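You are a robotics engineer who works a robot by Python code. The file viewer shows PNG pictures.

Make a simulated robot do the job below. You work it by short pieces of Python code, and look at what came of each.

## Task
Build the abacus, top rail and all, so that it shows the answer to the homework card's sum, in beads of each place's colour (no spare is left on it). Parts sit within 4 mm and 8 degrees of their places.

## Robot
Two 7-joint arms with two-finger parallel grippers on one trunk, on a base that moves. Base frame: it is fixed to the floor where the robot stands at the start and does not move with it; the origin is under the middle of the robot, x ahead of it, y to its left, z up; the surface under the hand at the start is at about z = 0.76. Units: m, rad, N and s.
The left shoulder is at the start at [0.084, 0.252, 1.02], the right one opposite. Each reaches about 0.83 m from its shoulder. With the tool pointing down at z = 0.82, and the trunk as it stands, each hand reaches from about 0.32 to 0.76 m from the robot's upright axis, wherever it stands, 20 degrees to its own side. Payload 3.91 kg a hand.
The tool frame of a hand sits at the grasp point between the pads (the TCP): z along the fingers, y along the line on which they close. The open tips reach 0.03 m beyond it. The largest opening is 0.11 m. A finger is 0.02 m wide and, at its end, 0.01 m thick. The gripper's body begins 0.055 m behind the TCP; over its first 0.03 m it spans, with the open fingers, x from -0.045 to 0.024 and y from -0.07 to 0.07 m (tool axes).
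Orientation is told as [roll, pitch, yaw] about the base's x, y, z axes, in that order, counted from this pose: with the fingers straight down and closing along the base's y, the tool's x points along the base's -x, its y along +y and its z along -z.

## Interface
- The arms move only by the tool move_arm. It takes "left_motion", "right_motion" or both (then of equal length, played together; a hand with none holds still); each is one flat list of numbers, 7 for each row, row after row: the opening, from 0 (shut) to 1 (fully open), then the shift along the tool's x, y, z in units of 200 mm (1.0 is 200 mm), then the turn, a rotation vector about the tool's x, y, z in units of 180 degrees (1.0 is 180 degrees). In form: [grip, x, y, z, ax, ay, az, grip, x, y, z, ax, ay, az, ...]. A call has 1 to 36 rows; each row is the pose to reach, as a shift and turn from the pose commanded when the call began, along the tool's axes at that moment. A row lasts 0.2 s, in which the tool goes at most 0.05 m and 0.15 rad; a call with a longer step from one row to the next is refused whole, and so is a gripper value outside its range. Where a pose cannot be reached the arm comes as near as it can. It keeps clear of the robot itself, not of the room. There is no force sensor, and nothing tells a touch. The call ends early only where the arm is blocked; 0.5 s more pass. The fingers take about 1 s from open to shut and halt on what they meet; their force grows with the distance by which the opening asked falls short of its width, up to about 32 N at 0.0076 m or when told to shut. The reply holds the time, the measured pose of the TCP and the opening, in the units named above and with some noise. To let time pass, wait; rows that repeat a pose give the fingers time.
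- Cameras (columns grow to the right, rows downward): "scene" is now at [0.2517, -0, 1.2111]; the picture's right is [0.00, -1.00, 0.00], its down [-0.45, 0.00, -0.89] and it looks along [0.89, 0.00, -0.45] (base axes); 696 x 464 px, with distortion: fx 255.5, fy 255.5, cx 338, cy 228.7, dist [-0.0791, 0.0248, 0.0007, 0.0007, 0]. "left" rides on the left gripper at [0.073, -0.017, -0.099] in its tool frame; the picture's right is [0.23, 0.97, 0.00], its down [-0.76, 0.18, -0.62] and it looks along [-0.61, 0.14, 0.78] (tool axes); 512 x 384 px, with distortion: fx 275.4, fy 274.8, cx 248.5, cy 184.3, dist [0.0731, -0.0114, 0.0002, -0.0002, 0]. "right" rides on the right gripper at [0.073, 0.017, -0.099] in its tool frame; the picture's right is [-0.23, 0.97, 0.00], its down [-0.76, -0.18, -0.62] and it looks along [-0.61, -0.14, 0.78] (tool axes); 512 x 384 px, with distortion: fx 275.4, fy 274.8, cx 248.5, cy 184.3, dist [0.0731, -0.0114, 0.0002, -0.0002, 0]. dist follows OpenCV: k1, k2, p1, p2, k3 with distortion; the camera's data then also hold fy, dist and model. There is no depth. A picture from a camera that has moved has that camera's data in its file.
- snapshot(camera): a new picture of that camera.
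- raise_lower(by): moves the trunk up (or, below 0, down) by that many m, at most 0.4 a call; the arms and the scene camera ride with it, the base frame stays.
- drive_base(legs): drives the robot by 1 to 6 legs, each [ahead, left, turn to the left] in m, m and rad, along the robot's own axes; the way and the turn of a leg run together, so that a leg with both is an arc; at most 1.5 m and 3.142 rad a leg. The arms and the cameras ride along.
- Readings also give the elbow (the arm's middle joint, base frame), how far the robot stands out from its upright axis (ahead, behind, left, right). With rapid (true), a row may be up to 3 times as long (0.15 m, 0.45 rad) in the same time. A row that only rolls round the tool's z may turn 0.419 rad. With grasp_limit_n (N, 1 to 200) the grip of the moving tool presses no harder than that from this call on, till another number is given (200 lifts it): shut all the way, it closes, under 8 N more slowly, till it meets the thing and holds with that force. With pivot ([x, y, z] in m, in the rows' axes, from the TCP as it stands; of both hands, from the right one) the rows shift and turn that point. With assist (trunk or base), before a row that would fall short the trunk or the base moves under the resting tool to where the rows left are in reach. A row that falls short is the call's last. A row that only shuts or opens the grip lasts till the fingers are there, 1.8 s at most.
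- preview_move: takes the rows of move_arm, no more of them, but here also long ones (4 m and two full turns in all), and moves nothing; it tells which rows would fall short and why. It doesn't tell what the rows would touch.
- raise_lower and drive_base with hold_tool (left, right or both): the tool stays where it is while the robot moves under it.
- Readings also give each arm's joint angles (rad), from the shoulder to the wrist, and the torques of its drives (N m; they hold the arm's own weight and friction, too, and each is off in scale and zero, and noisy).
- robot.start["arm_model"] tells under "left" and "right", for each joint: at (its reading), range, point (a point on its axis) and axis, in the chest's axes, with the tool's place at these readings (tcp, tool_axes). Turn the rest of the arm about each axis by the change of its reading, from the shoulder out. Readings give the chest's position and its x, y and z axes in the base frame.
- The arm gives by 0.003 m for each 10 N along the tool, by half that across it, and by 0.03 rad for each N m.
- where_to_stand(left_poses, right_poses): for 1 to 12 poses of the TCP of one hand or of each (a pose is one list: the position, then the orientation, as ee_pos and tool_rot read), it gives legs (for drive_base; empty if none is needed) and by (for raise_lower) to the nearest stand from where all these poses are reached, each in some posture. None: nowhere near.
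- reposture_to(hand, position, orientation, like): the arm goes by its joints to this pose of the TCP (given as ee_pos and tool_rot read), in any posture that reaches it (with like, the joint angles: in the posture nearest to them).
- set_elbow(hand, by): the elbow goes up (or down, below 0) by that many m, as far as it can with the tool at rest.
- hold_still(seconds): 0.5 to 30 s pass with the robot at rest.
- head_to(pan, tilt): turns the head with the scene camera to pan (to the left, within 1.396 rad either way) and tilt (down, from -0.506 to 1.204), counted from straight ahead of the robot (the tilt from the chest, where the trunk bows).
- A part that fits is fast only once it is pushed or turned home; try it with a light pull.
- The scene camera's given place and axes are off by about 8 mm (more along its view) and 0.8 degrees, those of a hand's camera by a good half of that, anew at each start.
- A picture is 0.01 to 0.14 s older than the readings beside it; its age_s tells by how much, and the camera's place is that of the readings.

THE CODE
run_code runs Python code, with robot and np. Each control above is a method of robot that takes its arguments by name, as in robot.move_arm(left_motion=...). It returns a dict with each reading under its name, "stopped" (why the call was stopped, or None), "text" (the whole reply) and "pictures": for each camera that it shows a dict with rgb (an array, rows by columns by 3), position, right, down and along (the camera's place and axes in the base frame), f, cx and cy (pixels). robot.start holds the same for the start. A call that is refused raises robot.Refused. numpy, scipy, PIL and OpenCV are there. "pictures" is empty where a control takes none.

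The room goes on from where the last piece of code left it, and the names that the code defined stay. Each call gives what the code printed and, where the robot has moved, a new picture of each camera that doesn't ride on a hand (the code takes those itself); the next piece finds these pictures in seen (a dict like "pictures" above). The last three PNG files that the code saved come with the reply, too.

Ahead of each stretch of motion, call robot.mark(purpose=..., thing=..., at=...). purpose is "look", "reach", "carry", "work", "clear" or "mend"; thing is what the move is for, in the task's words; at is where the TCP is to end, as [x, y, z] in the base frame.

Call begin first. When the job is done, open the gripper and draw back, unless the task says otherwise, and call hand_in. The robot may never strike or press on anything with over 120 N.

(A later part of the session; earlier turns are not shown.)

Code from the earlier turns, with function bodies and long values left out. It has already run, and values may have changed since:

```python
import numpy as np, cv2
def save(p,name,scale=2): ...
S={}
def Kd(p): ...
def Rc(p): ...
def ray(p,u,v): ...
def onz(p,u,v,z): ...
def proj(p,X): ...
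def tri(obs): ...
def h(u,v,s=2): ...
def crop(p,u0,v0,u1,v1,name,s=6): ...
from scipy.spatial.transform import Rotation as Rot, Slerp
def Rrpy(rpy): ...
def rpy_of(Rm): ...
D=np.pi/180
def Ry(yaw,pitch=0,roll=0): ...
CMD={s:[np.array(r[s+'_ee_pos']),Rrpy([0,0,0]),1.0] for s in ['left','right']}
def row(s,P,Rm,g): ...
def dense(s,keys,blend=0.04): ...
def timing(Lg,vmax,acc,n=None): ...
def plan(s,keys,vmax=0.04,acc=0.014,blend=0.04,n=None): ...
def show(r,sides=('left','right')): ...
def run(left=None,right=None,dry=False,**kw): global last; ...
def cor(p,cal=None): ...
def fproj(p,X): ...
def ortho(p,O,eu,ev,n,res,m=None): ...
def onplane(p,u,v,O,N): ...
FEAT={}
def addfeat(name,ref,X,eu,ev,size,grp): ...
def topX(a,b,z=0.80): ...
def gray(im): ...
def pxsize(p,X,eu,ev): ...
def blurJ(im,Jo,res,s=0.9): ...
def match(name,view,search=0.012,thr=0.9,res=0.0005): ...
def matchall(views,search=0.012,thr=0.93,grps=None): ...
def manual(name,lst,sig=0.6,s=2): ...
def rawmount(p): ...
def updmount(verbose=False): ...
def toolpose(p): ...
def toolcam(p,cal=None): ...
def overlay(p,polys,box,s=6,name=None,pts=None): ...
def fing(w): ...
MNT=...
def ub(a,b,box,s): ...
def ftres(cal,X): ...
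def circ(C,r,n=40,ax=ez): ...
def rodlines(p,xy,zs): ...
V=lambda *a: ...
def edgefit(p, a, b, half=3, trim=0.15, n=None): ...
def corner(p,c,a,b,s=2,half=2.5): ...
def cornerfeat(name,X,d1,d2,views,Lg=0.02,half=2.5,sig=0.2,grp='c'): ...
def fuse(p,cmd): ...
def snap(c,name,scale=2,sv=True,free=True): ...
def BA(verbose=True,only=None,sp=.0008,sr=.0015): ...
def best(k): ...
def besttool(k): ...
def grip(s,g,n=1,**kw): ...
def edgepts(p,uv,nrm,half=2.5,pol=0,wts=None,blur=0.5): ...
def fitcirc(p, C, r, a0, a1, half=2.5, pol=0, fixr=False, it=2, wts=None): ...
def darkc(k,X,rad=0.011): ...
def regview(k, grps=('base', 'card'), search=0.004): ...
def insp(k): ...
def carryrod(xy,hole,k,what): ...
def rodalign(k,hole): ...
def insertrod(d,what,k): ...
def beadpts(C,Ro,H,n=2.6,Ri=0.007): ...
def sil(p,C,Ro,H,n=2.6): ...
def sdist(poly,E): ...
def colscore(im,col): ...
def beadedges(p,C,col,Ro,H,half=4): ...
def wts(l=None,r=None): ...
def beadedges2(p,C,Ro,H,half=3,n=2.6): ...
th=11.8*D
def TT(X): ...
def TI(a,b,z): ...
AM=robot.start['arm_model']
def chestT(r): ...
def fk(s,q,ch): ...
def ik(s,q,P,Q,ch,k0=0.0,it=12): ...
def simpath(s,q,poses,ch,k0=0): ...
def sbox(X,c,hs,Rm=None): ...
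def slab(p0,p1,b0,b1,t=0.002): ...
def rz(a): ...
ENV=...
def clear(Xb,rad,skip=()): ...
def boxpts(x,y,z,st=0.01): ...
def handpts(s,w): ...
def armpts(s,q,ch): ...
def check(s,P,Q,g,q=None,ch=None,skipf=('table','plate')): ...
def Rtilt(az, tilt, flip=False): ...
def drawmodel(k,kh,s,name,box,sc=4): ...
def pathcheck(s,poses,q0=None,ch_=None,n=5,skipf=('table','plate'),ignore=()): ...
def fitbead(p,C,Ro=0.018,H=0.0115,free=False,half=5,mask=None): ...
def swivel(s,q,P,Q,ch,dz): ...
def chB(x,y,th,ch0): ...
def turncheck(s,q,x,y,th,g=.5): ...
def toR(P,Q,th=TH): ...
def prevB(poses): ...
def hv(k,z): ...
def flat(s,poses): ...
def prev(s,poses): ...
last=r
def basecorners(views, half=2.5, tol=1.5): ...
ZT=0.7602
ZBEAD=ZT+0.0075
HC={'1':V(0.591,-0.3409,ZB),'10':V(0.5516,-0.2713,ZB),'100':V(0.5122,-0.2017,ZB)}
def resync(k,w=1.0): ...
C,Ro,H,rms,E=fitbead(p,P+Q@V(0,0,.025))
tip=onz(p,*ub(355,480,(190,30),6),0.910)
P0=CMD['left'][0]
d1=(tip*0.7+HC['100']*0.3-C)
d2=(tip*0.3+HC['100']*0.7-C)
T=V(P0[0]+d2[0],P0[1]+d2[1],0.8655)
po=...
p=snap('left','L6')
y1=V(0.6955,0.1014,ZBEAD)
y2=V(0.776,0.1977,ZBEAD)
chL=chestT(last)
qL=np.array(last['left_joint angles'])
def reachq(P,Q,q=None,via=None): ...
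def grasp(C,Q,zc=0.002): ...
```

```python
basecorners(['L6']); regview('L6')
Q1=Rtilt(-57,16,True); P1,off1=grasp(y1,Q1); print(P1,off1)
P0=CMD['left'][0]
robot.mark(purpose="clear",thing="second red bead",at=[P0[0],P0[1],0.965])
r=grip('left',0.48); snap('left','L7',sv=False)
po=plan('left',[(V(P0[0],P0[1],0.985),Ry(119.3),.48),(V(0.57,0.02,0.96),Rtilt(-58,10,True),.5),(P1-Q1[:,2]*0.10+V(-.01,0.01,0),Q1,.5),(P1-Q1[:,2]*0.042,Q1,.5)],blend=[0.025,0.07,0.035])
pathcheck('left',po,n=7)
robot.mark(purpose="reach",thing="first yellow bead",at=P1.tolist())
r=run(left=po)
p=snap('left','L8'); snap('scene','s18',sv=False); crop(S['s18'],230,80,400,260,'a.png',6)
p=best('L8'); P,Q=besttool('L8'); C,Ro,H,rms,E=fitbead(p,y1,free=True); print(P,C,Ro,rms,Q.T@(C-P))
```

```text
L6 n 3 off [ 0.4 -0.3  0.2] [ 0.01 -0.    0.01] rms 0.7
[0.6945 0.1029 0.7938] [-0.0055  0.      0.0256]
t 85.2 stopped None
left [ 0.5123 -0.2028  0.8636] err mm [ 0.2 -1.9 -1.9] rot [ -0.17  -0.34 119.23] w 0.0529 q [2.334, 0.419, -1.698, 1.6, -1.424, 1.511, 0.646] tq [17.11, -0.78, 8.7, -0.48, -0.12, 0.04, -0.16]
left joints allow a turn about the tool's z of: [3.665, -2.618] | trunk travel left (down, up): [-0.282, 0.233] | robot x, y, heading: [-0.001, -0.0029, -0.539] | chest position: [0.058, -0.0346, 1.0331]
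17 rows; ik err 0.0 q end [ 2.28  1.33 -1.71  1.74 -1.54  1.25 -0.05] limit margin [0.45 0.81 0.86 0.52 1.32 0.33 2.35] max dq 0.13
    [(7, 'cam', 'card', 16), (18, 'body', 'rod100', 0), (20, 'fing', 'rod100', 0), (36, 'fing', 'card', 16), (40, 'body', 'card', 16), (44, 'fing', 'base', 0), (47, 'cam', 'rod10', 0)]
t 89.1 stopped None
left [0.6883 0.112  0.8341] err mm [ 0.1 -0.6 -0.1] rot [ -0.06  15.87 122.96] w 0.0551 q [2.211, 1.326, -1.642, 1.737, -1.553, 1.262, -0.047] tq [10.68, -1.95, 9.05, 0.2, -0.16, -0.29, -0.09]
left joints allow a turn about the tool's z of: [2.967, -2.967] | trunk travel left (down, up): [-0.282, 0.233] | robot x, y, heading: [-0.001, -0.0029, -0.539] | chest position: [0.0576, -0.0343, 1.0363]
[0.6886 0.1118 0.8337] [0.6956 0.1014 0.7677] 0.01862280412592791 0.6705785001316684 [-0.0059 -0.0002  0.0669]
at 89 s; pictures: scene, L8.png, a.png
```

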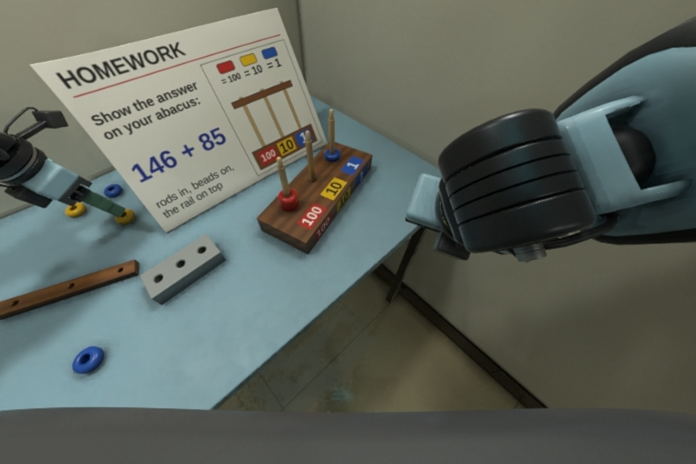

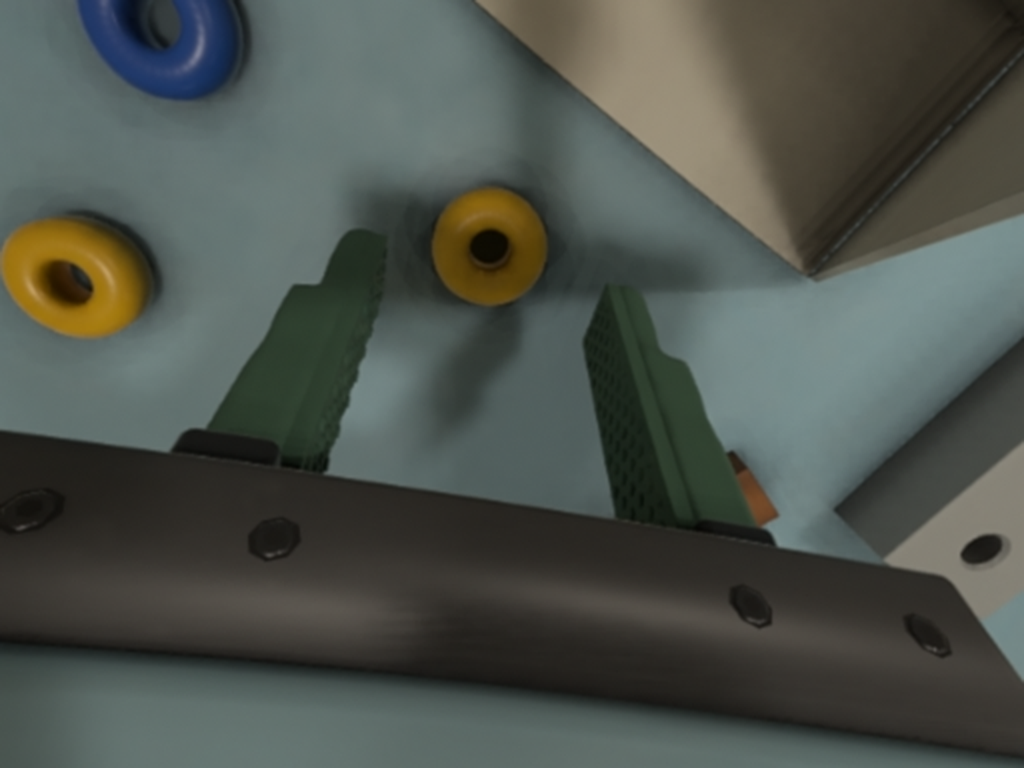

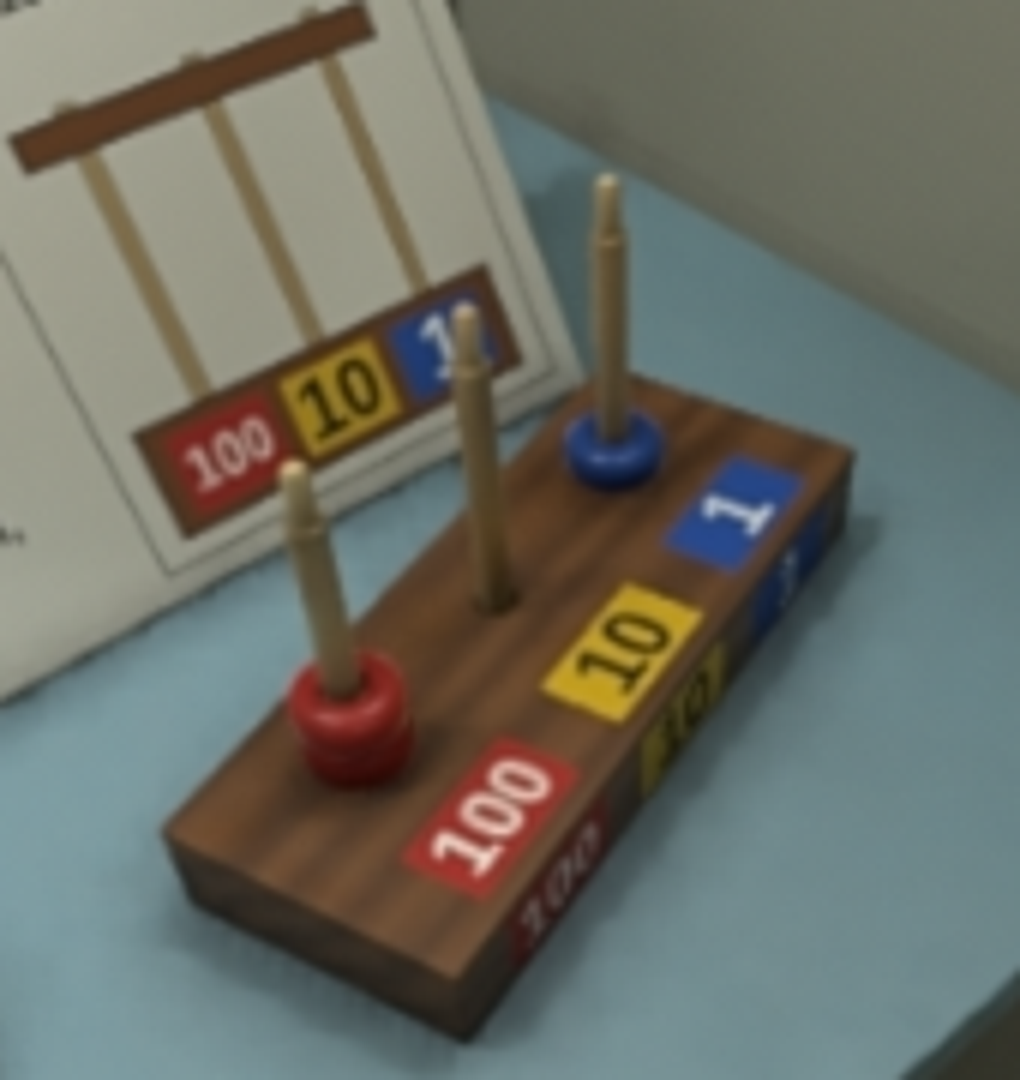

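```python
off1=V(-0.004,0,0.026); Pg=CMD['left'][0]+(C-Q1@off1-P)
po=plan('left',[(Pg,Q1,.48)],vmax=0.02,acc=0.008); pathcheck('left',po)
robot.mark(purpose="reach",thing="first yellow bead",at=Pg.tolist())
r=run(left=po)
p=snap('left','L9',sv=False); P,Q=besttool('L9'); C2,Ro,H,rms,E=fitbead(best('L9'),C,free=True); print(P,C2,Ro,rms,Q.T@(C2-P))
overlay(best('L9'),[(fproj(toolcam(S['L9']),f),(255,255,0)) for f in fing(r['left_grip_width'])],(150,80,340,230),5,'a.png',pts=[(e,(255,255,255)) for e in E]);
Ph=hv('10',0.965)-Q1@off1
po=plan('left',[(Pg+V(-0.022,0.026,0.05),Q1,.32),(V(0.60,0.10,0.93),Q1,.32),(V(0.54,-0.10,1.0),Q1,.32),(Ph,Q1,.32)],blend=[0.025,0.06,0.06]); pathcheck('left',po,n=7)
```

```text
5 rows; ik err 0.0 q end [ 2.14  1.3  -1.68  1.71 -1.58  1.16 -0.05] limit margin [0.76 1.24 0.89 0.77 1.28 0.76 2.96] max dq 0.04
    [(7, 'cam', 'card', 0), (25, 'body', 'card', 4), (37, 'fing', 'card', 0), (42, 'fing', 'b3', 4), (47, 'flange', 'card', 3)]
t 90.3 stopped None
left [0.6935 0.1049 0.7919] err mm [ 0.   0.  -2.4] rot [  0.06  15.7  122.96] w 0.053 q [2.22, 1.292, -1.761, 1.705, -1.566, 1.152, -0.045] tq [11.22, -1.93, 9.06, 0.67, -0.16, -0.28, -0.07]
left joints allow a turn about the tool's z of: [2.967, -2.967] | trunk travel left (down, up): [-0.282, 0.233] | robot x, y, heading: [-0.001, -0.0029, -0.539] | chest position: [0.0574, -0.0344, 1.033]
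[0.6934 0.1048 0.7933] [0.6956 0.1005 0.7677] 0.017678383046543518 0.2075991080712214 [-0.0024  0.0005  0.0259]
17 rows; ik err 0.0 q end [ 2.49  0.32 -1.58  1.38 -1.45  1.48  0.62] limit margin [0.43 0.72 0.81 0.45 1.3  0.47 2.33] max dq 0.12
    [(14, 'cam', 'card', 1), (29, 'body', 'card', 0), (41, 'fing', 'card', 0), (46, 'fing', 'b3', 0), (50, 'flange', 'card', 0), (52, 'fing', 'rod10', 16), (57, 'fing', 'rod100', 13)]
at 90 s; pictures: scene, a.png
```

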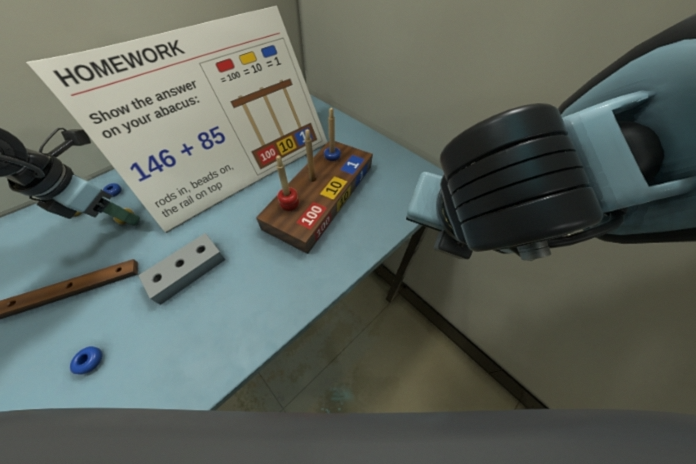

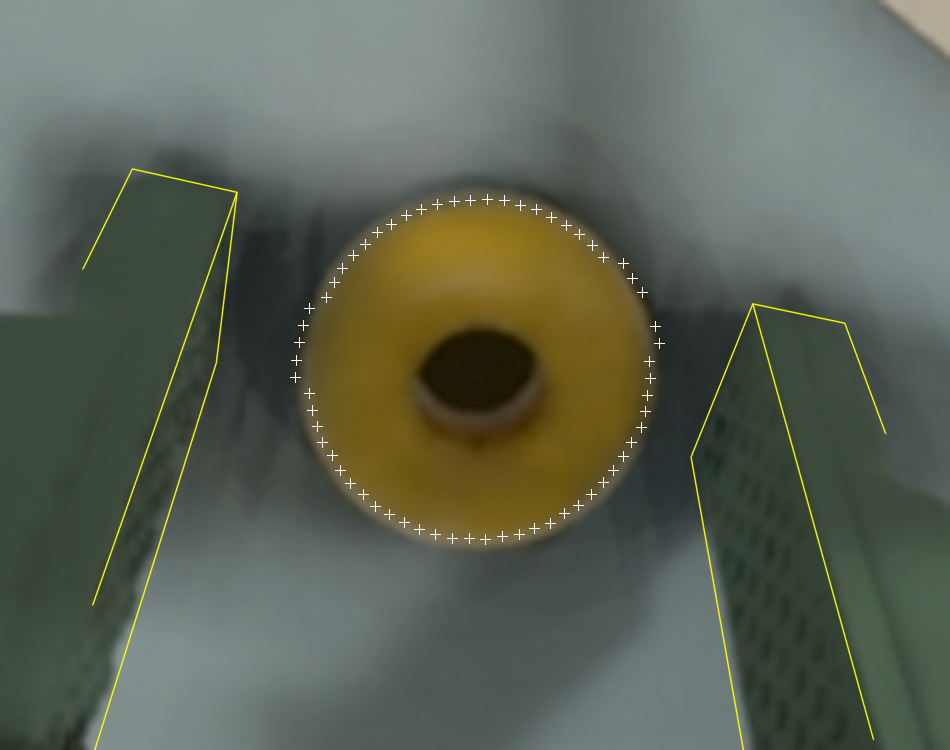

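```python
off1=V(-0.0025,0,0.0258); Ph=hv('10',0.93)-Q1@off1+V(0.0003,0.001,0.0015)
robot.mark(purpose="carry",thing="first yellow bead",at=Ph.tolist())
r=grip('left',0.0,grasp_limit_n=15)
assert 0.033<r['left_grip_width']<0.0365
po=plan('left',[(Pg+V(-0.022,0.032,0.045),Q1,0),(V(0.60,0.10,0.93),Q1,0),(V(0.54,-0.10,0.99),Q1,0),(Ph+V(0,0,.035),Q1,0),(Ph,Q1,0)],blend=[0.025,0.06,0.06,0.03]); pathcheck('left',[(a,b,.32) for a,b,c in po],n=4)
r=run(left=po)
def hoverfit(k,off,hole,box=(190,90,305,205)):
    snap('left',k); basecorners([k]); regview(k); p=best(k); P,Q=besttool(k)
    C,Ro,H,rms,E=fitbead(p,P+Q@off); print(P,C,rms,Q.T@(C-P),'to axis',np.round((HC[hole]-C)*1e3,1)); po_=sil(p,C,Ro,H)
    overlay(p,[(np.r_[po_,po_[:1]],(255,255,255))]+[(a,(0,255,0)) for a,b in rodlines(p,HC[hole],[(.910,.0025),(.892,.006)])],box,8,'b.png'); return p,C
p,C=hoverfit('L10',off1,'10')
```

```text
t 91.8 stopped None
left [0.6935 0.1048 0.7919] err mm [ 0.  -0.1 -2.4] rot [  0.06  15.7  122.96] w 0.0346 q [2.22, 1.292, -1.759, 1.705, -1.566, 1.152, -0.044] tq [11.51, -1.79, 8.92, 0.36, -0.1, -0.28, -0.13]
left joints allow a turn about the tool's z of: [2.967, -2.967] | trunk travel left (down, up): [-0.282, 0.233] | robot x, y, heading: [-0.001, -0.0029, -0.539] | chest position: [0.0574, -0.0344, 1.033]
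18 rows; ik err 0.0 q end [ 2.44  0.34 -1.61  1.43 -1.5   1.43  0.65] limit margin [0.44 0.74 0.81 0.45 1.3  0.48 2.32] max dq 0.14
    [(16, 'cam', 'card', 0), (22, 'fing', 'rod10', 17), (29, 'body', 'card', 0), (47, 'fing', 'card', 0)]
t 95.9 stopped None
left [ 0.5494 -0.2672  0.9546] err mm [ 0.1 -0.8 -2.4] rot [ -0.11  15.93 122.96] w 0.0346 q [2.426, 0.34, -1.593, 1.433, -1.511, 1.445, 0.649] tq [18.02, -0.82, 8.51, -1.04, -0.33, -0.27, -0.11]
left joints allow a turn about the tool's z of: [3.665, -2.269] | trunk travel left (down, up): [-0.282, 0.233] | robot x, y, heading: [-0.001, -0.0029, -0.539] | chest position: [0.0572, -0.0344, 1.0335]
L10 n 14 off [ 0.7  0.4 -0.2] [ 0.01 -0.04  0.06] rms 0.6
[ 0.5487 -0.267   0.9554] [ 0.551  -0.2706  0.9299] 0.6447872517886708 [-0.0029  0.      0.0257] to axis [   0.6   -0.7 -130.7]
at 96 s; pictures: scene, L10.png, b.png
```

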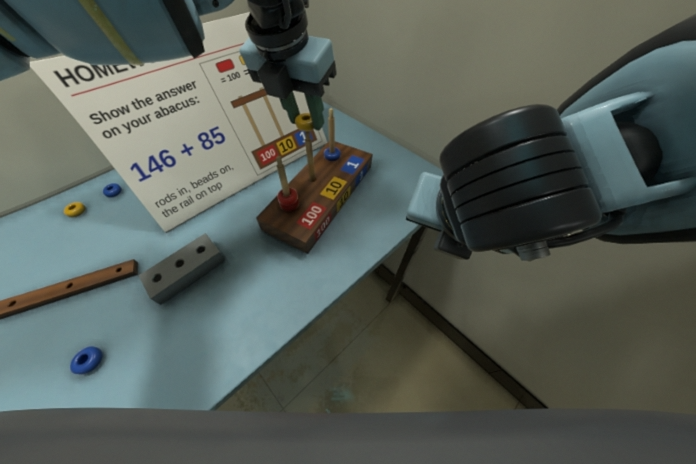

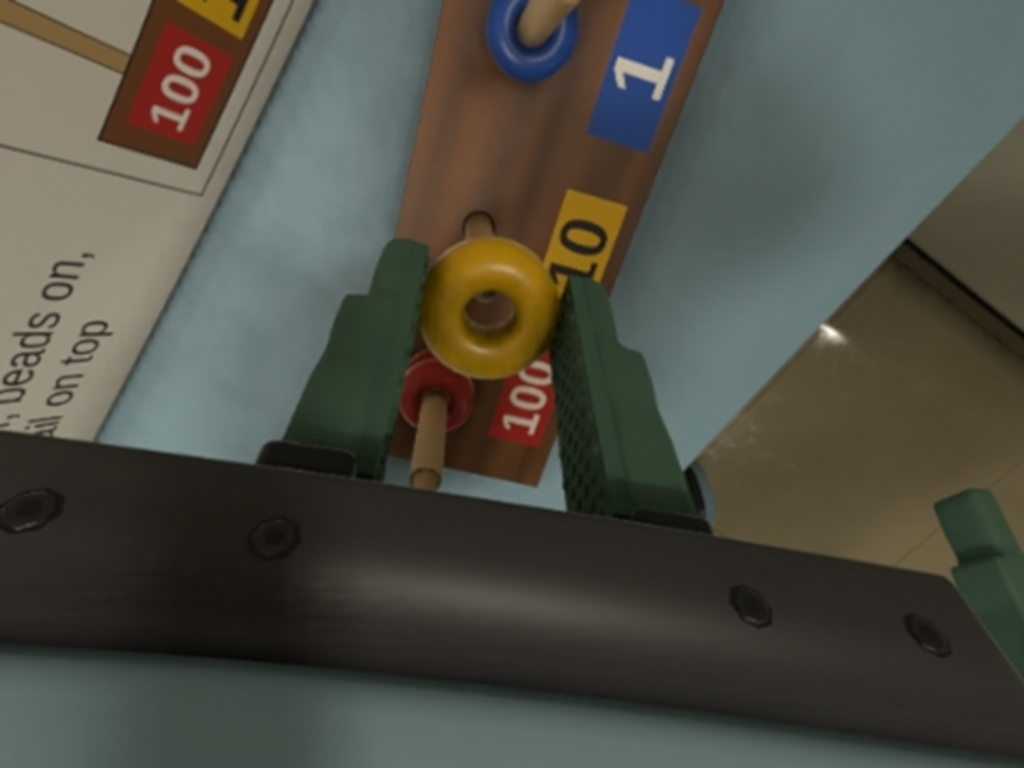

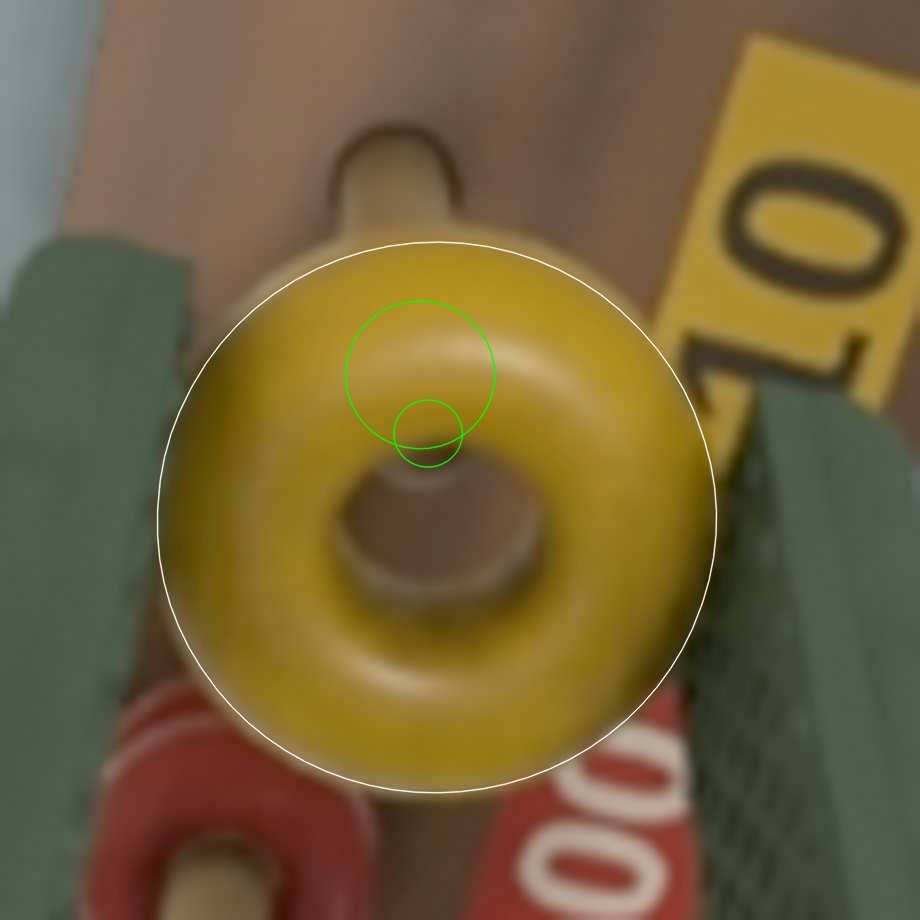

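```python
def thread(C,hole,zb,Q,what,k,d=None):
    P0=CMD['left'][0]; d=HC[hole]-C if d is None else d; T=P0+V(d[0],d[1],zb-C[2])
    po=plan('left',[(V(T[0],T[1],P0[2]-0.008),Q,0),(T,Q,0)],vmax=0.016,acc=0.008,blend=0.004)
    pathcheck('left',[(a,b,.32) for a,b,c in po],n=4)
    robot.mark(purpose="carry",thing=what,at=T.tolist())
    r=run(left=po); snap('left',k); return r
r=thread(C,'10',0.842,Q1,'first yellow bead','L11')
```

```text
8 rows; ik err 0.0 q end [ 2.3   0.36 -1.67  1.5  -1.62  1.31  0.7 ] limit margin [0.54 0.75 0.9  1.02 1.24 0.57 2.3 ] max dq 0.02
    [(11, 'fing', 'rod10', 2), (12, 'body', 'rod100', 7), (17, 'body', 'rod10', 7), (39, 'fing', 'base', 7)]
t 97.7 stopped None
left [ 0.5499 -0.2675  0.866 ] err mm [-0.  -0.4 -3.1] rot [ -0.29  15.64 122.84] w 0.0346 q [2.316, 0.356, -1.688, 1.494, -1.613, 1.302, 0.702] tq [18.24, -0.33, 8.88, -0.2, -0.34, -0.2, -0.11]
left joints allow a turn about the tool's z of: [3.665, -2.269] | trunk travel left (down, up): [-0.282, 0.233] | robot x, y, heading: [-0.001, -0.0029, -0.539] | chest position: [0.0574, -0.0345, 1.0327]
at 98 s; pictures: scene, L11.png
```

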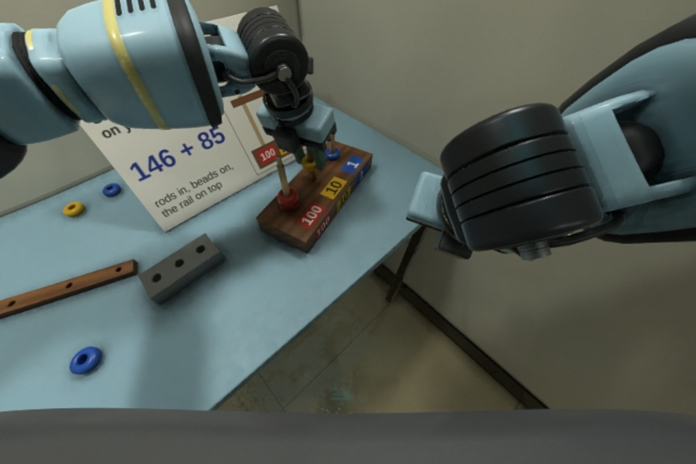

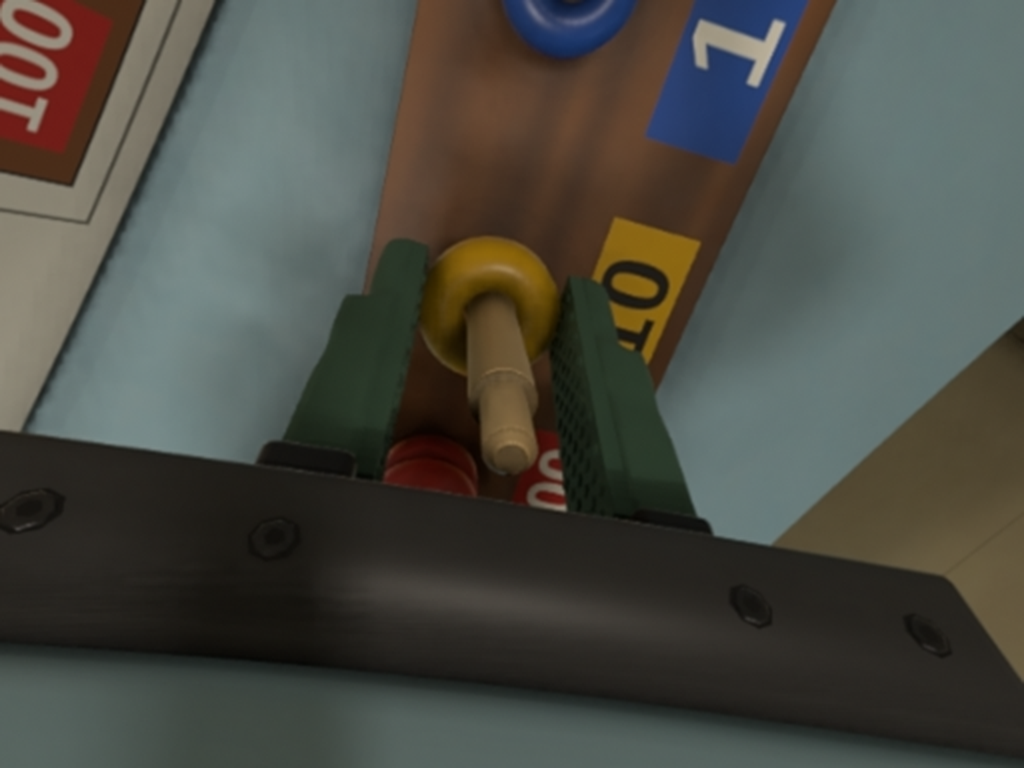

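```python
P0=CMD['left'][0]; off2=V(-0.003,0,0.026); P2=y2-Q1@off2
keys=[(V(P0[0],P0[1],0.99),Q1,.48),(V(0.60,0.06,0.975),Q1,.5),(P2-Q1[:,2]*0.12+V(-.015,0,0),Q1,.5),(P2-Q1[:,2]*0.042,Q1,.5)]
robot.mark(purpose="clear",thing="first yellow bead",at=[P0[0],P0[1],0.97])
r=grip('left',0.48); snap('left','L12',sv=False)
po=plan('left',keys,blend=[0.025,0.08,0.04])
def pathcheck(s,poses,q0=None,ch_=None,n=5,skipf=('table','plate'),ignore=(),need=None):
    q0=last[s+'_joint angles'] if q0 is None else q0; ch_=ch_ or chestT(last)
    o=simpath(s,q0,poses,ch_); worst={}
    for i,((P,Q,g),(q,e)) in enumerate(zip(poses,o)):
        for v,a,b in check(s,P,Q,g,q,ch_,skipf):
            if (a,b) in ignore: continue
            if (a,b) not in worst or v<worst[(a,b)][0]: worst[(a,b)]=(v,i)
    rg=np.array(AM[s]['range']); qs=np.array([x[0] for x in o]); mg=np.minimum(qs-rg[:,0],rg[:,1]-qs).min(0)
    print(len(poses),'rows; ik err',round(max(x[1] for x in o),4),'q end',np.round(o[-1][0],2),'limit margin',np.round(mg,2),'max dq',np.round(np.abs(np.diff(qs,axis=0)).max(),2) if len(qs)>1 else 0)
    w=sorted([(v,a,b,i) for (a,b),(v,i) in worst.items()]); print('   ',w[:n])
    if need is not None: assert w[0][0]>=need,'too close'
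    return o[-1][0]
pathcheck('left',po,n=7,need=10)
robot.mark(purpose="reach",thing="second yellow bead",at=P2.tolist())
r=run(left=po)
p=snap('left','L13'); snap('scene','s19',sv=False); crop(S['s19'],230,80,400,260,'a.png',6)
p=best('L13'); P,Q=besttool('L13'); C,Ro,H,rms,E=fitbead(p,y2,free=True); print(P,C,Ro,rms,Q.T@(C-P))
```

```text
t 98.3 stopped None
left [ 0.5499 -0.2674  0.866 ] err mm [-0.  -0.3 -3.1] rot [ -0.17  15.81 122.96] w 0.0526 q [2.316, 0.356, -1.688, 1.494, -1.613, 1.302, 0.702] tq [18.11, -0.72, 8.86, -0.56, -0.28, -0.22, -0.15]
left joints allow a turn about the tool's z of: [3.665, -2.269] | trunk travel left (down, up): [-0.282, 0.233] | robot x, y, heading: [-0.001, -0.0029, -0.539] | chest position: [0.0574, -0.0345, 1.0327]
22 rows; ik err 0.0 q end [ 2.27  1.32 -1.71  1.31 -1.41  1.28 -0.48] limit margin [0.45 0.74 0.86 0.55 1.26 0.44 2.31] max dq 0.12
    [(15, 'body', 'rod100', 0), (19, 'fing', 'rod10', 0), (23, 'body', 'rod10', 0), (45, 'fing', 'base', 0), (46, 'fing', 'card', 12), (51, 'body', 'fwall', 21), (51, 'fing', 'rod100', 0)]
t 103.1 stopped None
left [0.7674 0.212  0.8336] err mm [ 0.   1.  -0.3] rot [ -0.4   15.99 122.84] w 0.0548 q [2.255, 1.321, -1.691, 1.319, -1.419, 1.283, -0.48] tq [11.14, -2.35, 8.6, 0.4, 0.08, -0.29, -0.14]
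left joints allow a turn about the tool's z of: [2.443, -3.491] | trunk travel left (down, up): [-0.282, 0.233] | robot x, y, heading: [-0.001, -0.0029, -0.539] | chest position: [0.0574, -0.0344, 1.0329]
[0.7675 0.2112 0.8337] [0.7758 0.1977 0.7677] 0.018264296480156466 0.4798162021402472 [-0.0029  0.0007  0.0678]
at 103 s; pictures: scene, L13.png, a.png
```

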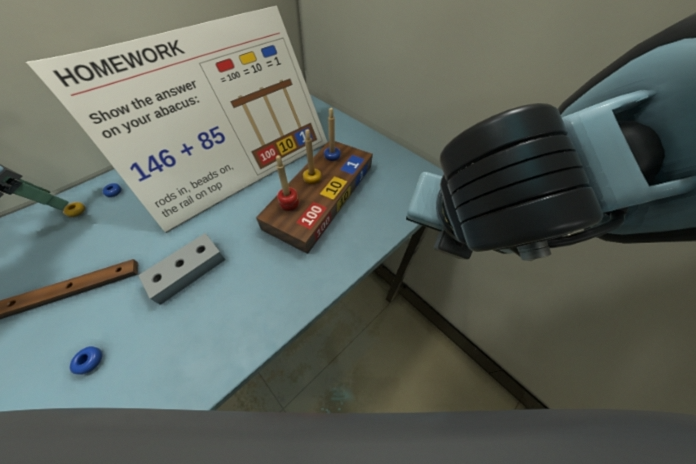

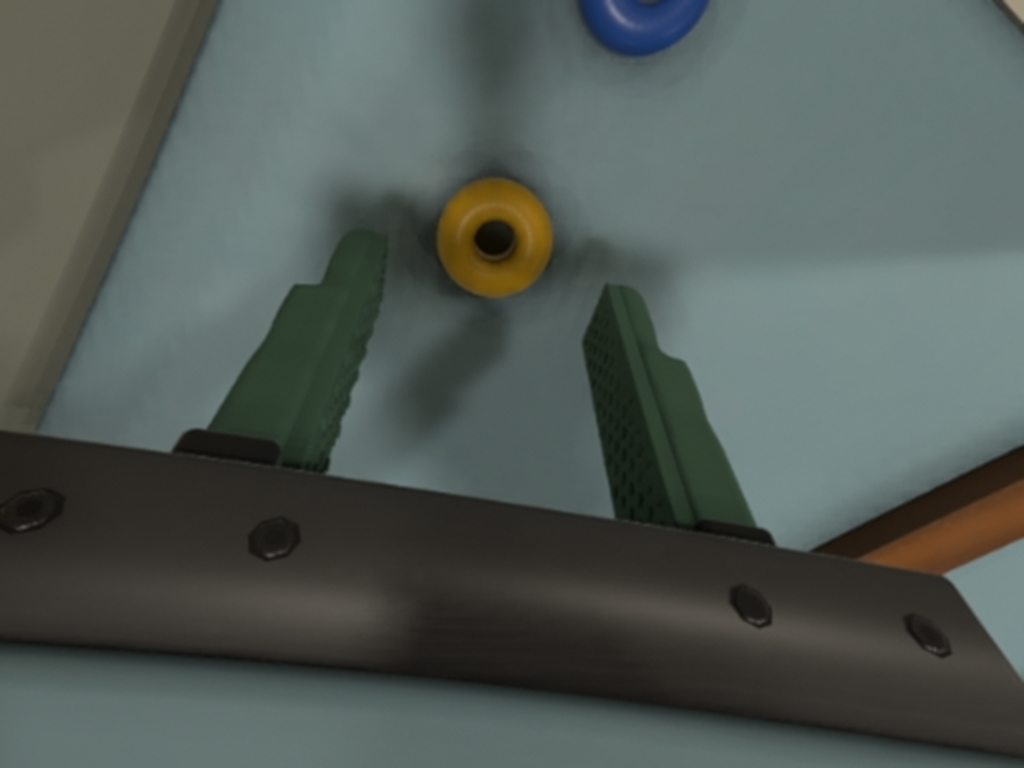

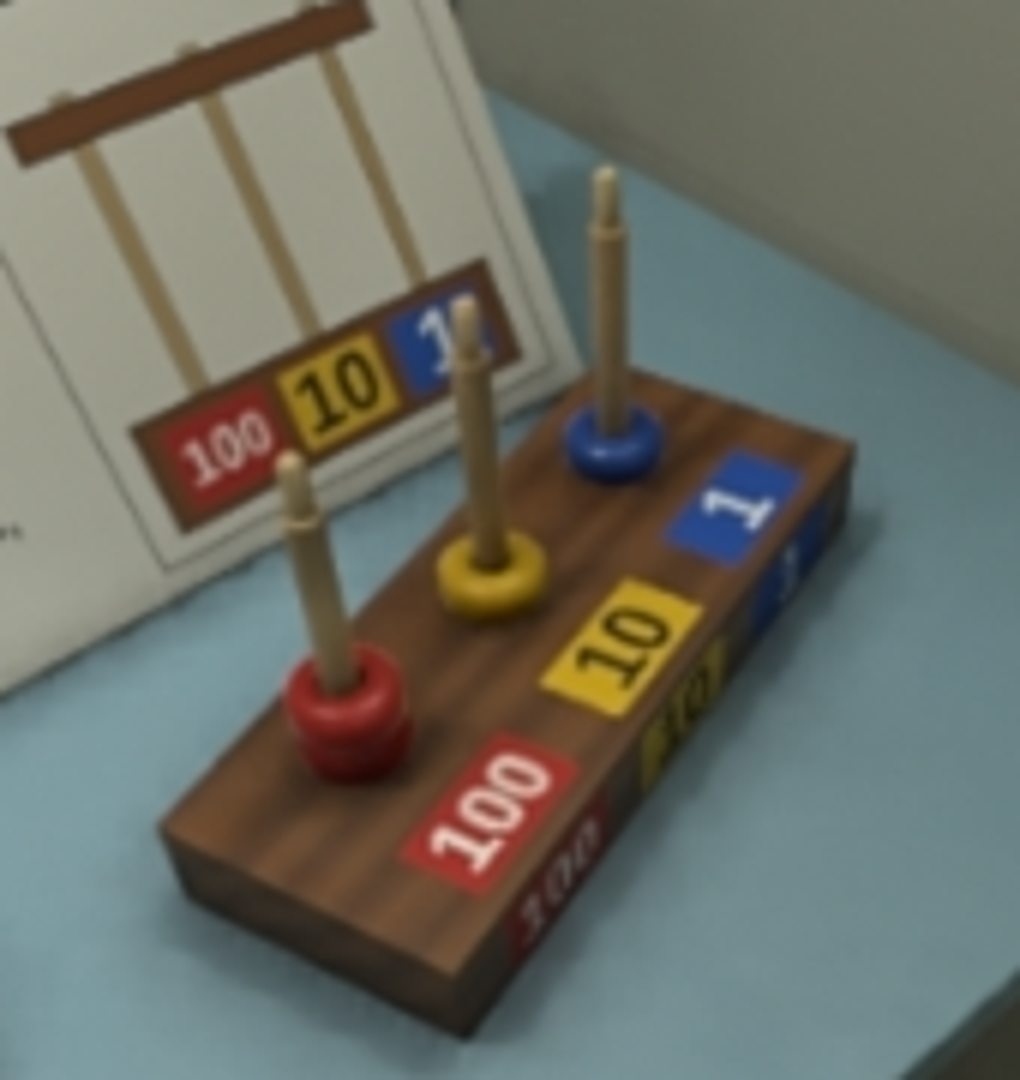

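```python
print('far edge',[TT(onz(p,*h(u,v),ZT)) for u,v in [(220,5),(40,428)]])
Pg=CMD['left'][0]+(C-Q1@off2-P)+V(0,0,0.0004)
po=plan('left',[(Pg,Q1,.48)],vmax=0.02,acc=0.008); pathcheck('left',po,need=10)
robot.mark(purpose="reach",thing="second yellow bead",at=Pg.tolist())
r=run(left=po)
p=snap('left','L14',sv=False); P,Q=besttool('L14'); C2,Ro,H,rms,E=fitbead(best('L14'),C,free=True); o=Q.T@(C2-P); print(P,C2,Ro,rms,o)
assert abs(o[0]+.003)<.003 and abs(o[1])<.003 and o[2]<.028
off2=V(o[0],0,o[2]); Ph=hv('10',0.928)-Q1@off2+V(0.0006,0.0004,0.0015)
robot.mark(purpose="carry",thing="second yellow bead",at=Ph.tolist())
r=grip('left',0.0,grasp_limit_n=15)
assert 0.033<r['left_grip_width']<0.0365
po=plan('left',[(Pg+V(-0.015,0.005,0.06),Q1,0),(V(0.62,0.12,0.95),Q1,0),(V(0.545,-0.10,0.99),Q1,0),(Ph+V(0,0,.035),Q1,0),(Ph,Q1,0)],blend=[0.03,0.08,0.06,0.03]); pathcheck('left',[(a,b,.32) for a,b,c in po],n=4,need=12)
r=run(left=po)
p,C=hoverfit('L15',off2,'10')
```

```text
far edge [array([ 0.6162, -0.211 ,  0.7602]), array([ 0.6156, -0.0569,  0.7602])]
5 rows; ik err 0.0 q end [ 2.18  1.28 -1.72  1.28 -1.4   1.18 -0.49] limit margin [0.72 1.25 0.85 1.2  1.45 0.73 2.51] max dq 0.04
    [(38, 'fing', 'b3', 4), (47, 'body', 'fwall', 3), (48, 'cam', 'fwall', 4), (58, 'fing', 'fwall', 3), (61, 'wrist', 'fwall', 3)]
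t 104.3 stopped None
left [0.7727 0.2001 0.7935] err mm [-0.6 -1.  -0.6] rot [ -0.23  15.76 122.9 ] w 0.0529 q [2.168, 1.274, -1.703, 1.274, -1.405, 1.192, -0.49] tq [12.03, -0.87, 8.64, 0.3, 0.02, -0.25, -0.16]
left joints allow a turn about the tool's z of: [2.443, -3.491] | trunk travel left (down, up): [-0.282, 0.233] | robot x, y, heading: [-0.001, -0.0029, -0.539] | chest position: [0.0574, -0.0344, 1.0329]
[0.7737 0.2008 0.7938] [0.7756 0.1973 0.7677] 0.017825444303106674 0.28095418045678855 [-0.0034  0.0004  0.0262]
t 105.9 stopped None
left [0.7727 0.2    0.7935] err mm [-0.6 -1.1 -0.6] rot [ -0.23  15.76 122.9 ] w 0.035 q [2.168, 1.274, -1.703, 1.274, -1.405, 1.192, -0.49] tq [12.02, -1.18, 8.27, 0.16, 0.01, -0.21, -0.12]
left joints allow a turn about the tool's z of: [2.443, -3.491] | trunk travel left (down, up): [-0.282, 0.233] | robot x, y, heading: [-0.001, -0.0029, -0.539] | chest position: [0.0574, -0.0344, 1.0329]
20 rows; ik err 0.0 q end [ 2.43  0.34 -1.59  1.43 -1.51  1.44  0.65] limit margin [0.46 0.74 0.87 0.5  1.35 0.45 2.33] max dq 0.14
    [(21, 'fing', 'rod10', 19), (40, 'fing', 'b3', 0), (48, 'body', 'fwall', 0), (50, 'cam', 'card', 5)]
t 110.2 stopped None
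left [ 0.5505 -0.2689  0.9531] err mm [ 0.5 -1.4 -2.5] rot [ -0.17  15.7  122.84] w 0.035 q [2.429, 0.333, -1.604, 1.424, -1.506, 1.438, 0.644] tq [18.78, -0.2, 8.61, -0.8, -0.35, -0.23, -0.1]
left joints allow a turn about the tool's z of: [3.491, -2.269] | trunk travel left (down, up): [-0.282, 0.233] | robot x, y, heading: [-0.001, -0.0029, -0.539] | chest position: [0.0573, -0.0345, 1.033]
L15 n 14 off [1.1 0.1 0.3] [ 0.02 -0.05  0.06] rms 0.6
[ 0.5495 -0.269   0.9535] [ 0.5514 -0.272   0.9274] 0.5205259123788579 [-0.0038  0.0001  0.0261] to axis [   0.2    0.7 -128.2]
at 110 s; pictures: scene, L15.png, b.png
```

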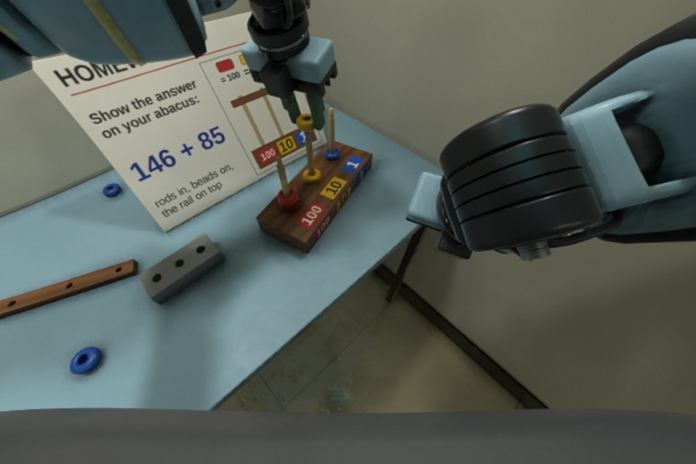

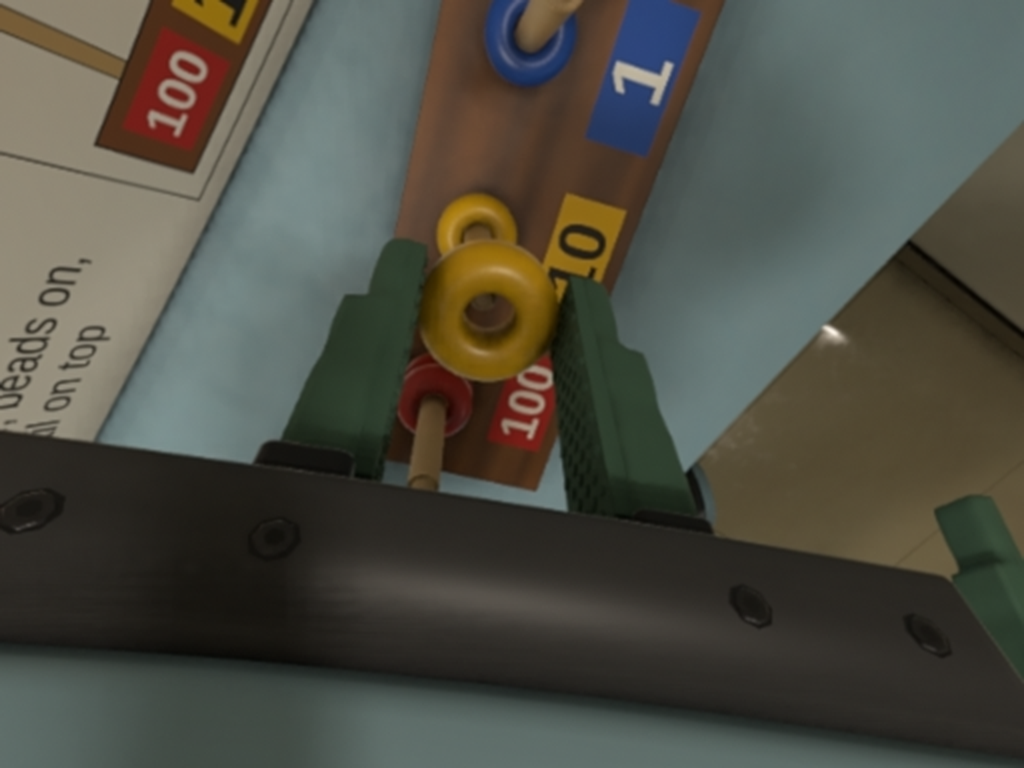

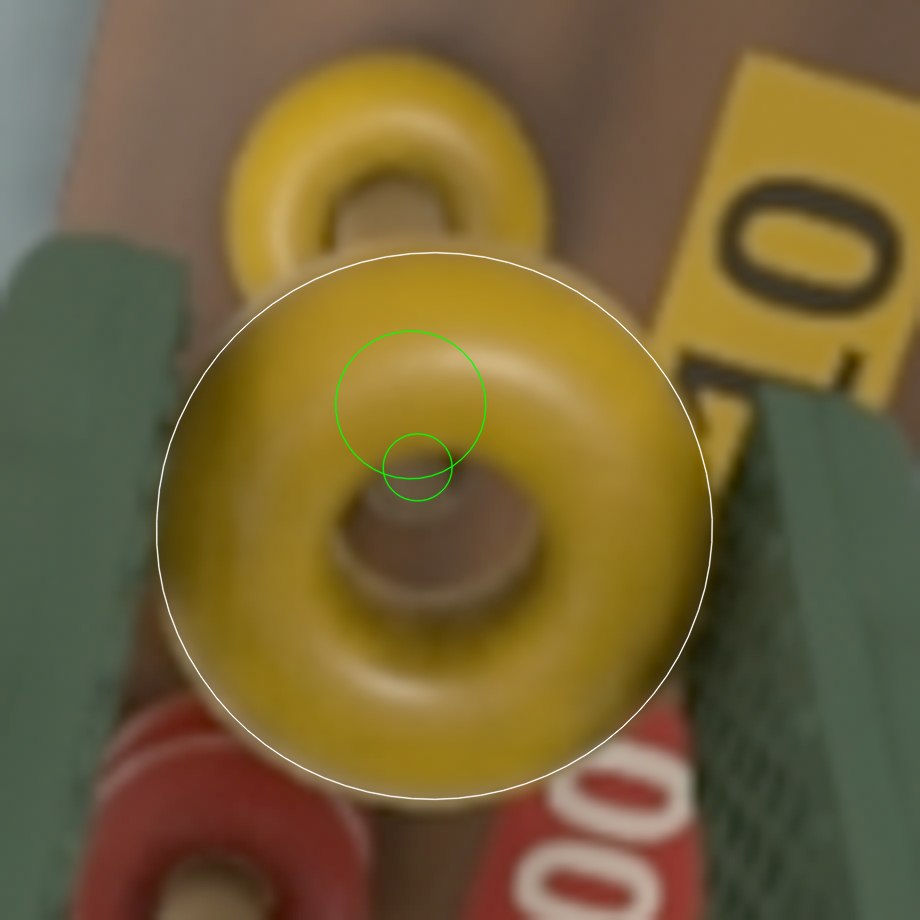

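```python
r=thread(C,'10',0.842,Q1,'second yellow bead','L16')
P0=CMD['left'][0]; y3=TI(0.573,-0.396,ZBEAD)
Qy=Rtilt(-50,45,True); Py,offy=grasp(y3,Qy); fw=V(np.cos(-50*D),np.sin(-50*D),0)
pre3=Py-fw*0.085+V(0,0,0.05)
keys=[(V(P0[0],P0[1],0.99),Q1,.48),(V(0.60,0.06,0.975),Rtilt(-55,25,True),.48),(pre3-fw*0.07+V(-0.01,0.01,0.03),Qy,.48),(pre3,Qy,.48)]
keep={s:list(CMD[s]) for s in CMD}; CMD['left'][2]=.48
po=plan('left',keys,blend=[0.025,0.08,0.04]); q1=pathcheck('left',po,n=8); run(left=po,dry=True)
CMD['left']=list(po[-1]); po2=plan('left',[(Py-fw*.005+V(0,0,.02),Qy,.45),(Py,Qy,.45)],vmax=.02); pathcheck('left',po2,q1,n=10)
CMD.update(keep)
t_,Rm=MNT['left']; q=dict(S['L16']); q['position']=pre3+Qy@t_; q['right'],q['down'],q['along']=(Qy@Rm).T; print(fproj(cor(q),y3))
```

```text
8 rows; ik err 0.0 q end [ 2.31  0.36 -1.68  1.49 -1.62  1.31  0.7 ] limit margin [0.54 0.74 0.89 1.02 1.25 0.58 2.3 ] max dq 0.02
    [(10, 'fing', 'rod10', 2), (13, 'body', 'rod100', 7), (18, 'body', 'rod10', 7), (40, 'fing', 'base', 7)]
t 112.1 stopped None
left [ 0.5498 -0.2664  0.8663] err mm [-0.4  0.5 -4. ] rot [ -0.17  15.7  122.9 ] w 0.035 q [2.302, 0.358, -1.667, 1.492, -1.625, 1.318, 0.696] tq [18.35, -0.86, 8.92, -0.44, -0.32, -0.23, -0.13]
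left joints allow a turn about the tool's z of: [3.665, -2.269] | trunk travel left (down, up): [-0.282, 0.233] | robot x, y, heading: [-0.001, -0.0029, -0.539] | chest position: [0.0574, -0.0344, 1.0331]
21 rows; ik err 0.0 q end [ 2.17  1.28 -1.71  1.46 -1.38  0.66 -0.25] limit margin [0.48 0.74 0.85 0.46 1.25 0.52 2.31] max dq 0.14
    [(16, 'body', 'rod100', 0), (19, 'fing', 'rod10', 0), (24, 'body', 'rod10', 0), (27, 'fing', 'card', 14), (40, 'fing', 'b3', 19), (47, 'fing', 'base', 0), (48, 'body', 'card', 20), (51, 'fing', 'rod100', 5)]
PREVIEW: every row is in reach
7 rows; ik err 0.0 q end [ 2.05  0.98 -1.68  1.08 -1.25  0.59 -0.4 ] limit margin [0.8  1.31 0.85 1.05 1.49 1.35 2.6 ] max dq 0.08
    [(14, 'fing', 'fwall', 5), (16, 'body', 'fwall', 6), (25, 'fing', 'strut', 6), (26, 'wrist', 'card', 4), (27, 'body', 'b3', 6), (28, 'cam', 'fwall', 6), (35, 'body', 'plate', 6), (35, 'body', 'strut', 6), (38, 'body', 'table', 6), (41, 'fing', 'b3', 0)]
[[253.1621  59.7458]]
at 112 s; pictures: scene, L16.png
```

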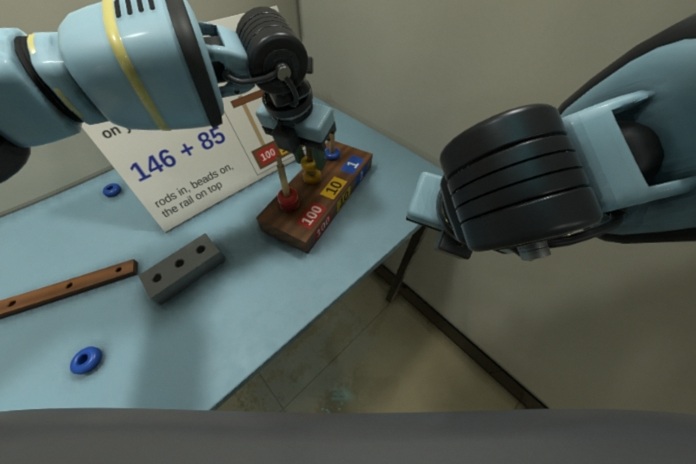

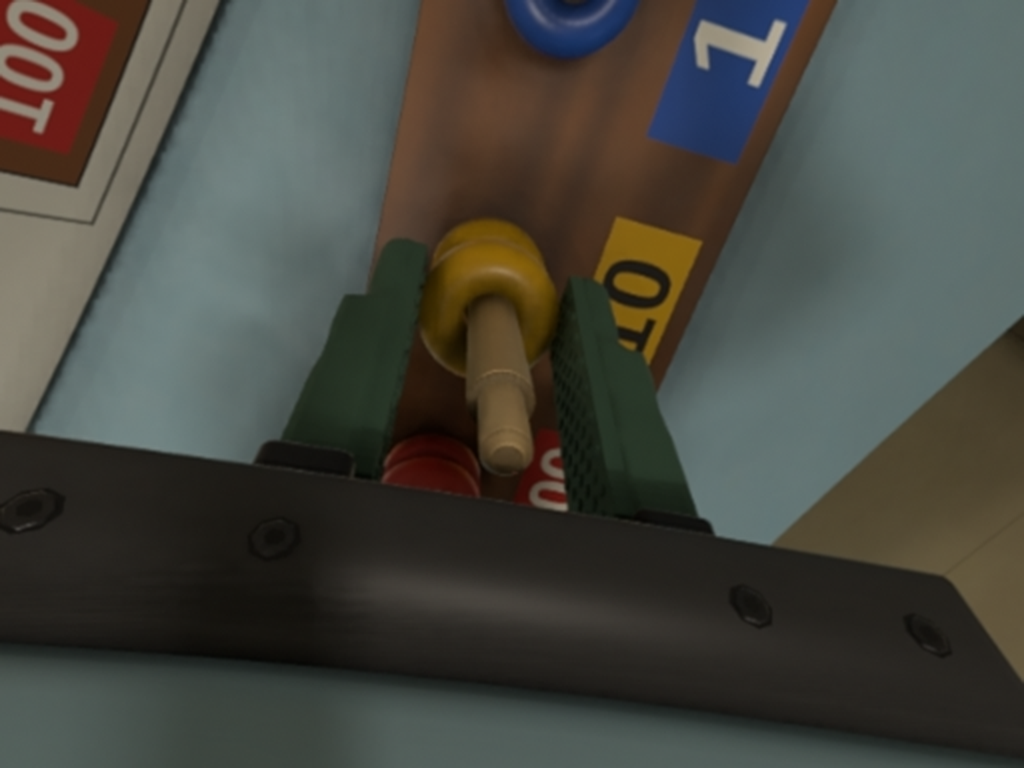

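```python
robot.mark(purpose="clear",thing="second yellow bead",at=[P0[0],P0[1],0.97])
r=grip('left',0.48); snap('left','L17',sv=False)
keys=[(V(P0[0],P0[1],0.99),Q1,.48),(V(0.59,0.11,0.975),Rtilt(-55,27,True),.48),(pre3-fw*0.07+V(-0.01,0.015,0.03),Qy,.48),(pre3,Qy,.48)]
po=plan('left',keys,blend=[0.025,0.08,0.04]); pathcheck('left',po,n=6,need=12)
robot.mark(purpose="reach",thing="third yellow bead",at=Py.tolist())
r=run(left=po)
p=snap('left','L18'); snap('scene','s20',sv=False); crop(S['s20'],230,80,400,260,'a.png',6)
```

```text
t 112.7 stopped None
left [ 0.5499 -0.2665  0.8663] err mm [-0.3  0.4 -4. ] rot [ -0.23  15.81 122.9 ] w 0.0531 q [2.302, 0.358, -1.667, 1.492, -1.625, 1.318, 0.696] tq [18.23, -0.89, 8.95, -0.27, -0.24, -0.14, -0.15]
left joints allow a turn about the tool's z of: [3.665, -2.269] | trunk travel left (down, up): [-0.282, 0.233] | robot x, y, heading: [-0.001, -0.0029, -0.539] | chest position: [0.0573, -0.0344, 1.0331]
22 rows; ik err 0.0 q end [ 2.2   1.28 -1.75  1.46 -1.37  0.65 -0.25] limit margin [0.47 0.74 0.82 0.39 1.25 0.52 2.31] max dq 0.14
    [(16, 'body', 'rod100', 0), (19, 'fing', 'rod10', 0), (24, 'body', 'rod10', 0), (40, 'fing', 'b3', 20), (47, 'fing', 'base', 0), (48, 'body', 'card', 21)]
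t 117.5 stopped None
left [0.8028 0.0925 0.8394] err mm [ 0.2 -1.6 -1.1] rot [  0.    44.81 129.83] w 0.0531 q [2.225, 1.274, -1.778, 1.459, -1.36, 0.648, -0.253] tq [12.44, -1.42, 9.36, 0.46, -0.09, -0.67, -0.11]
left joints allow a turn about the tool's z of: [2.618, -3.491] | trunk travel left (down, up): [-0.282, 0.233] | robot x, y, heading: [-0.001, -0.0029, -0.539] | chest position: [0.0578, -0.0343, 1.0318]
at 118 s; pictures: scene, L18.png, a.png
```

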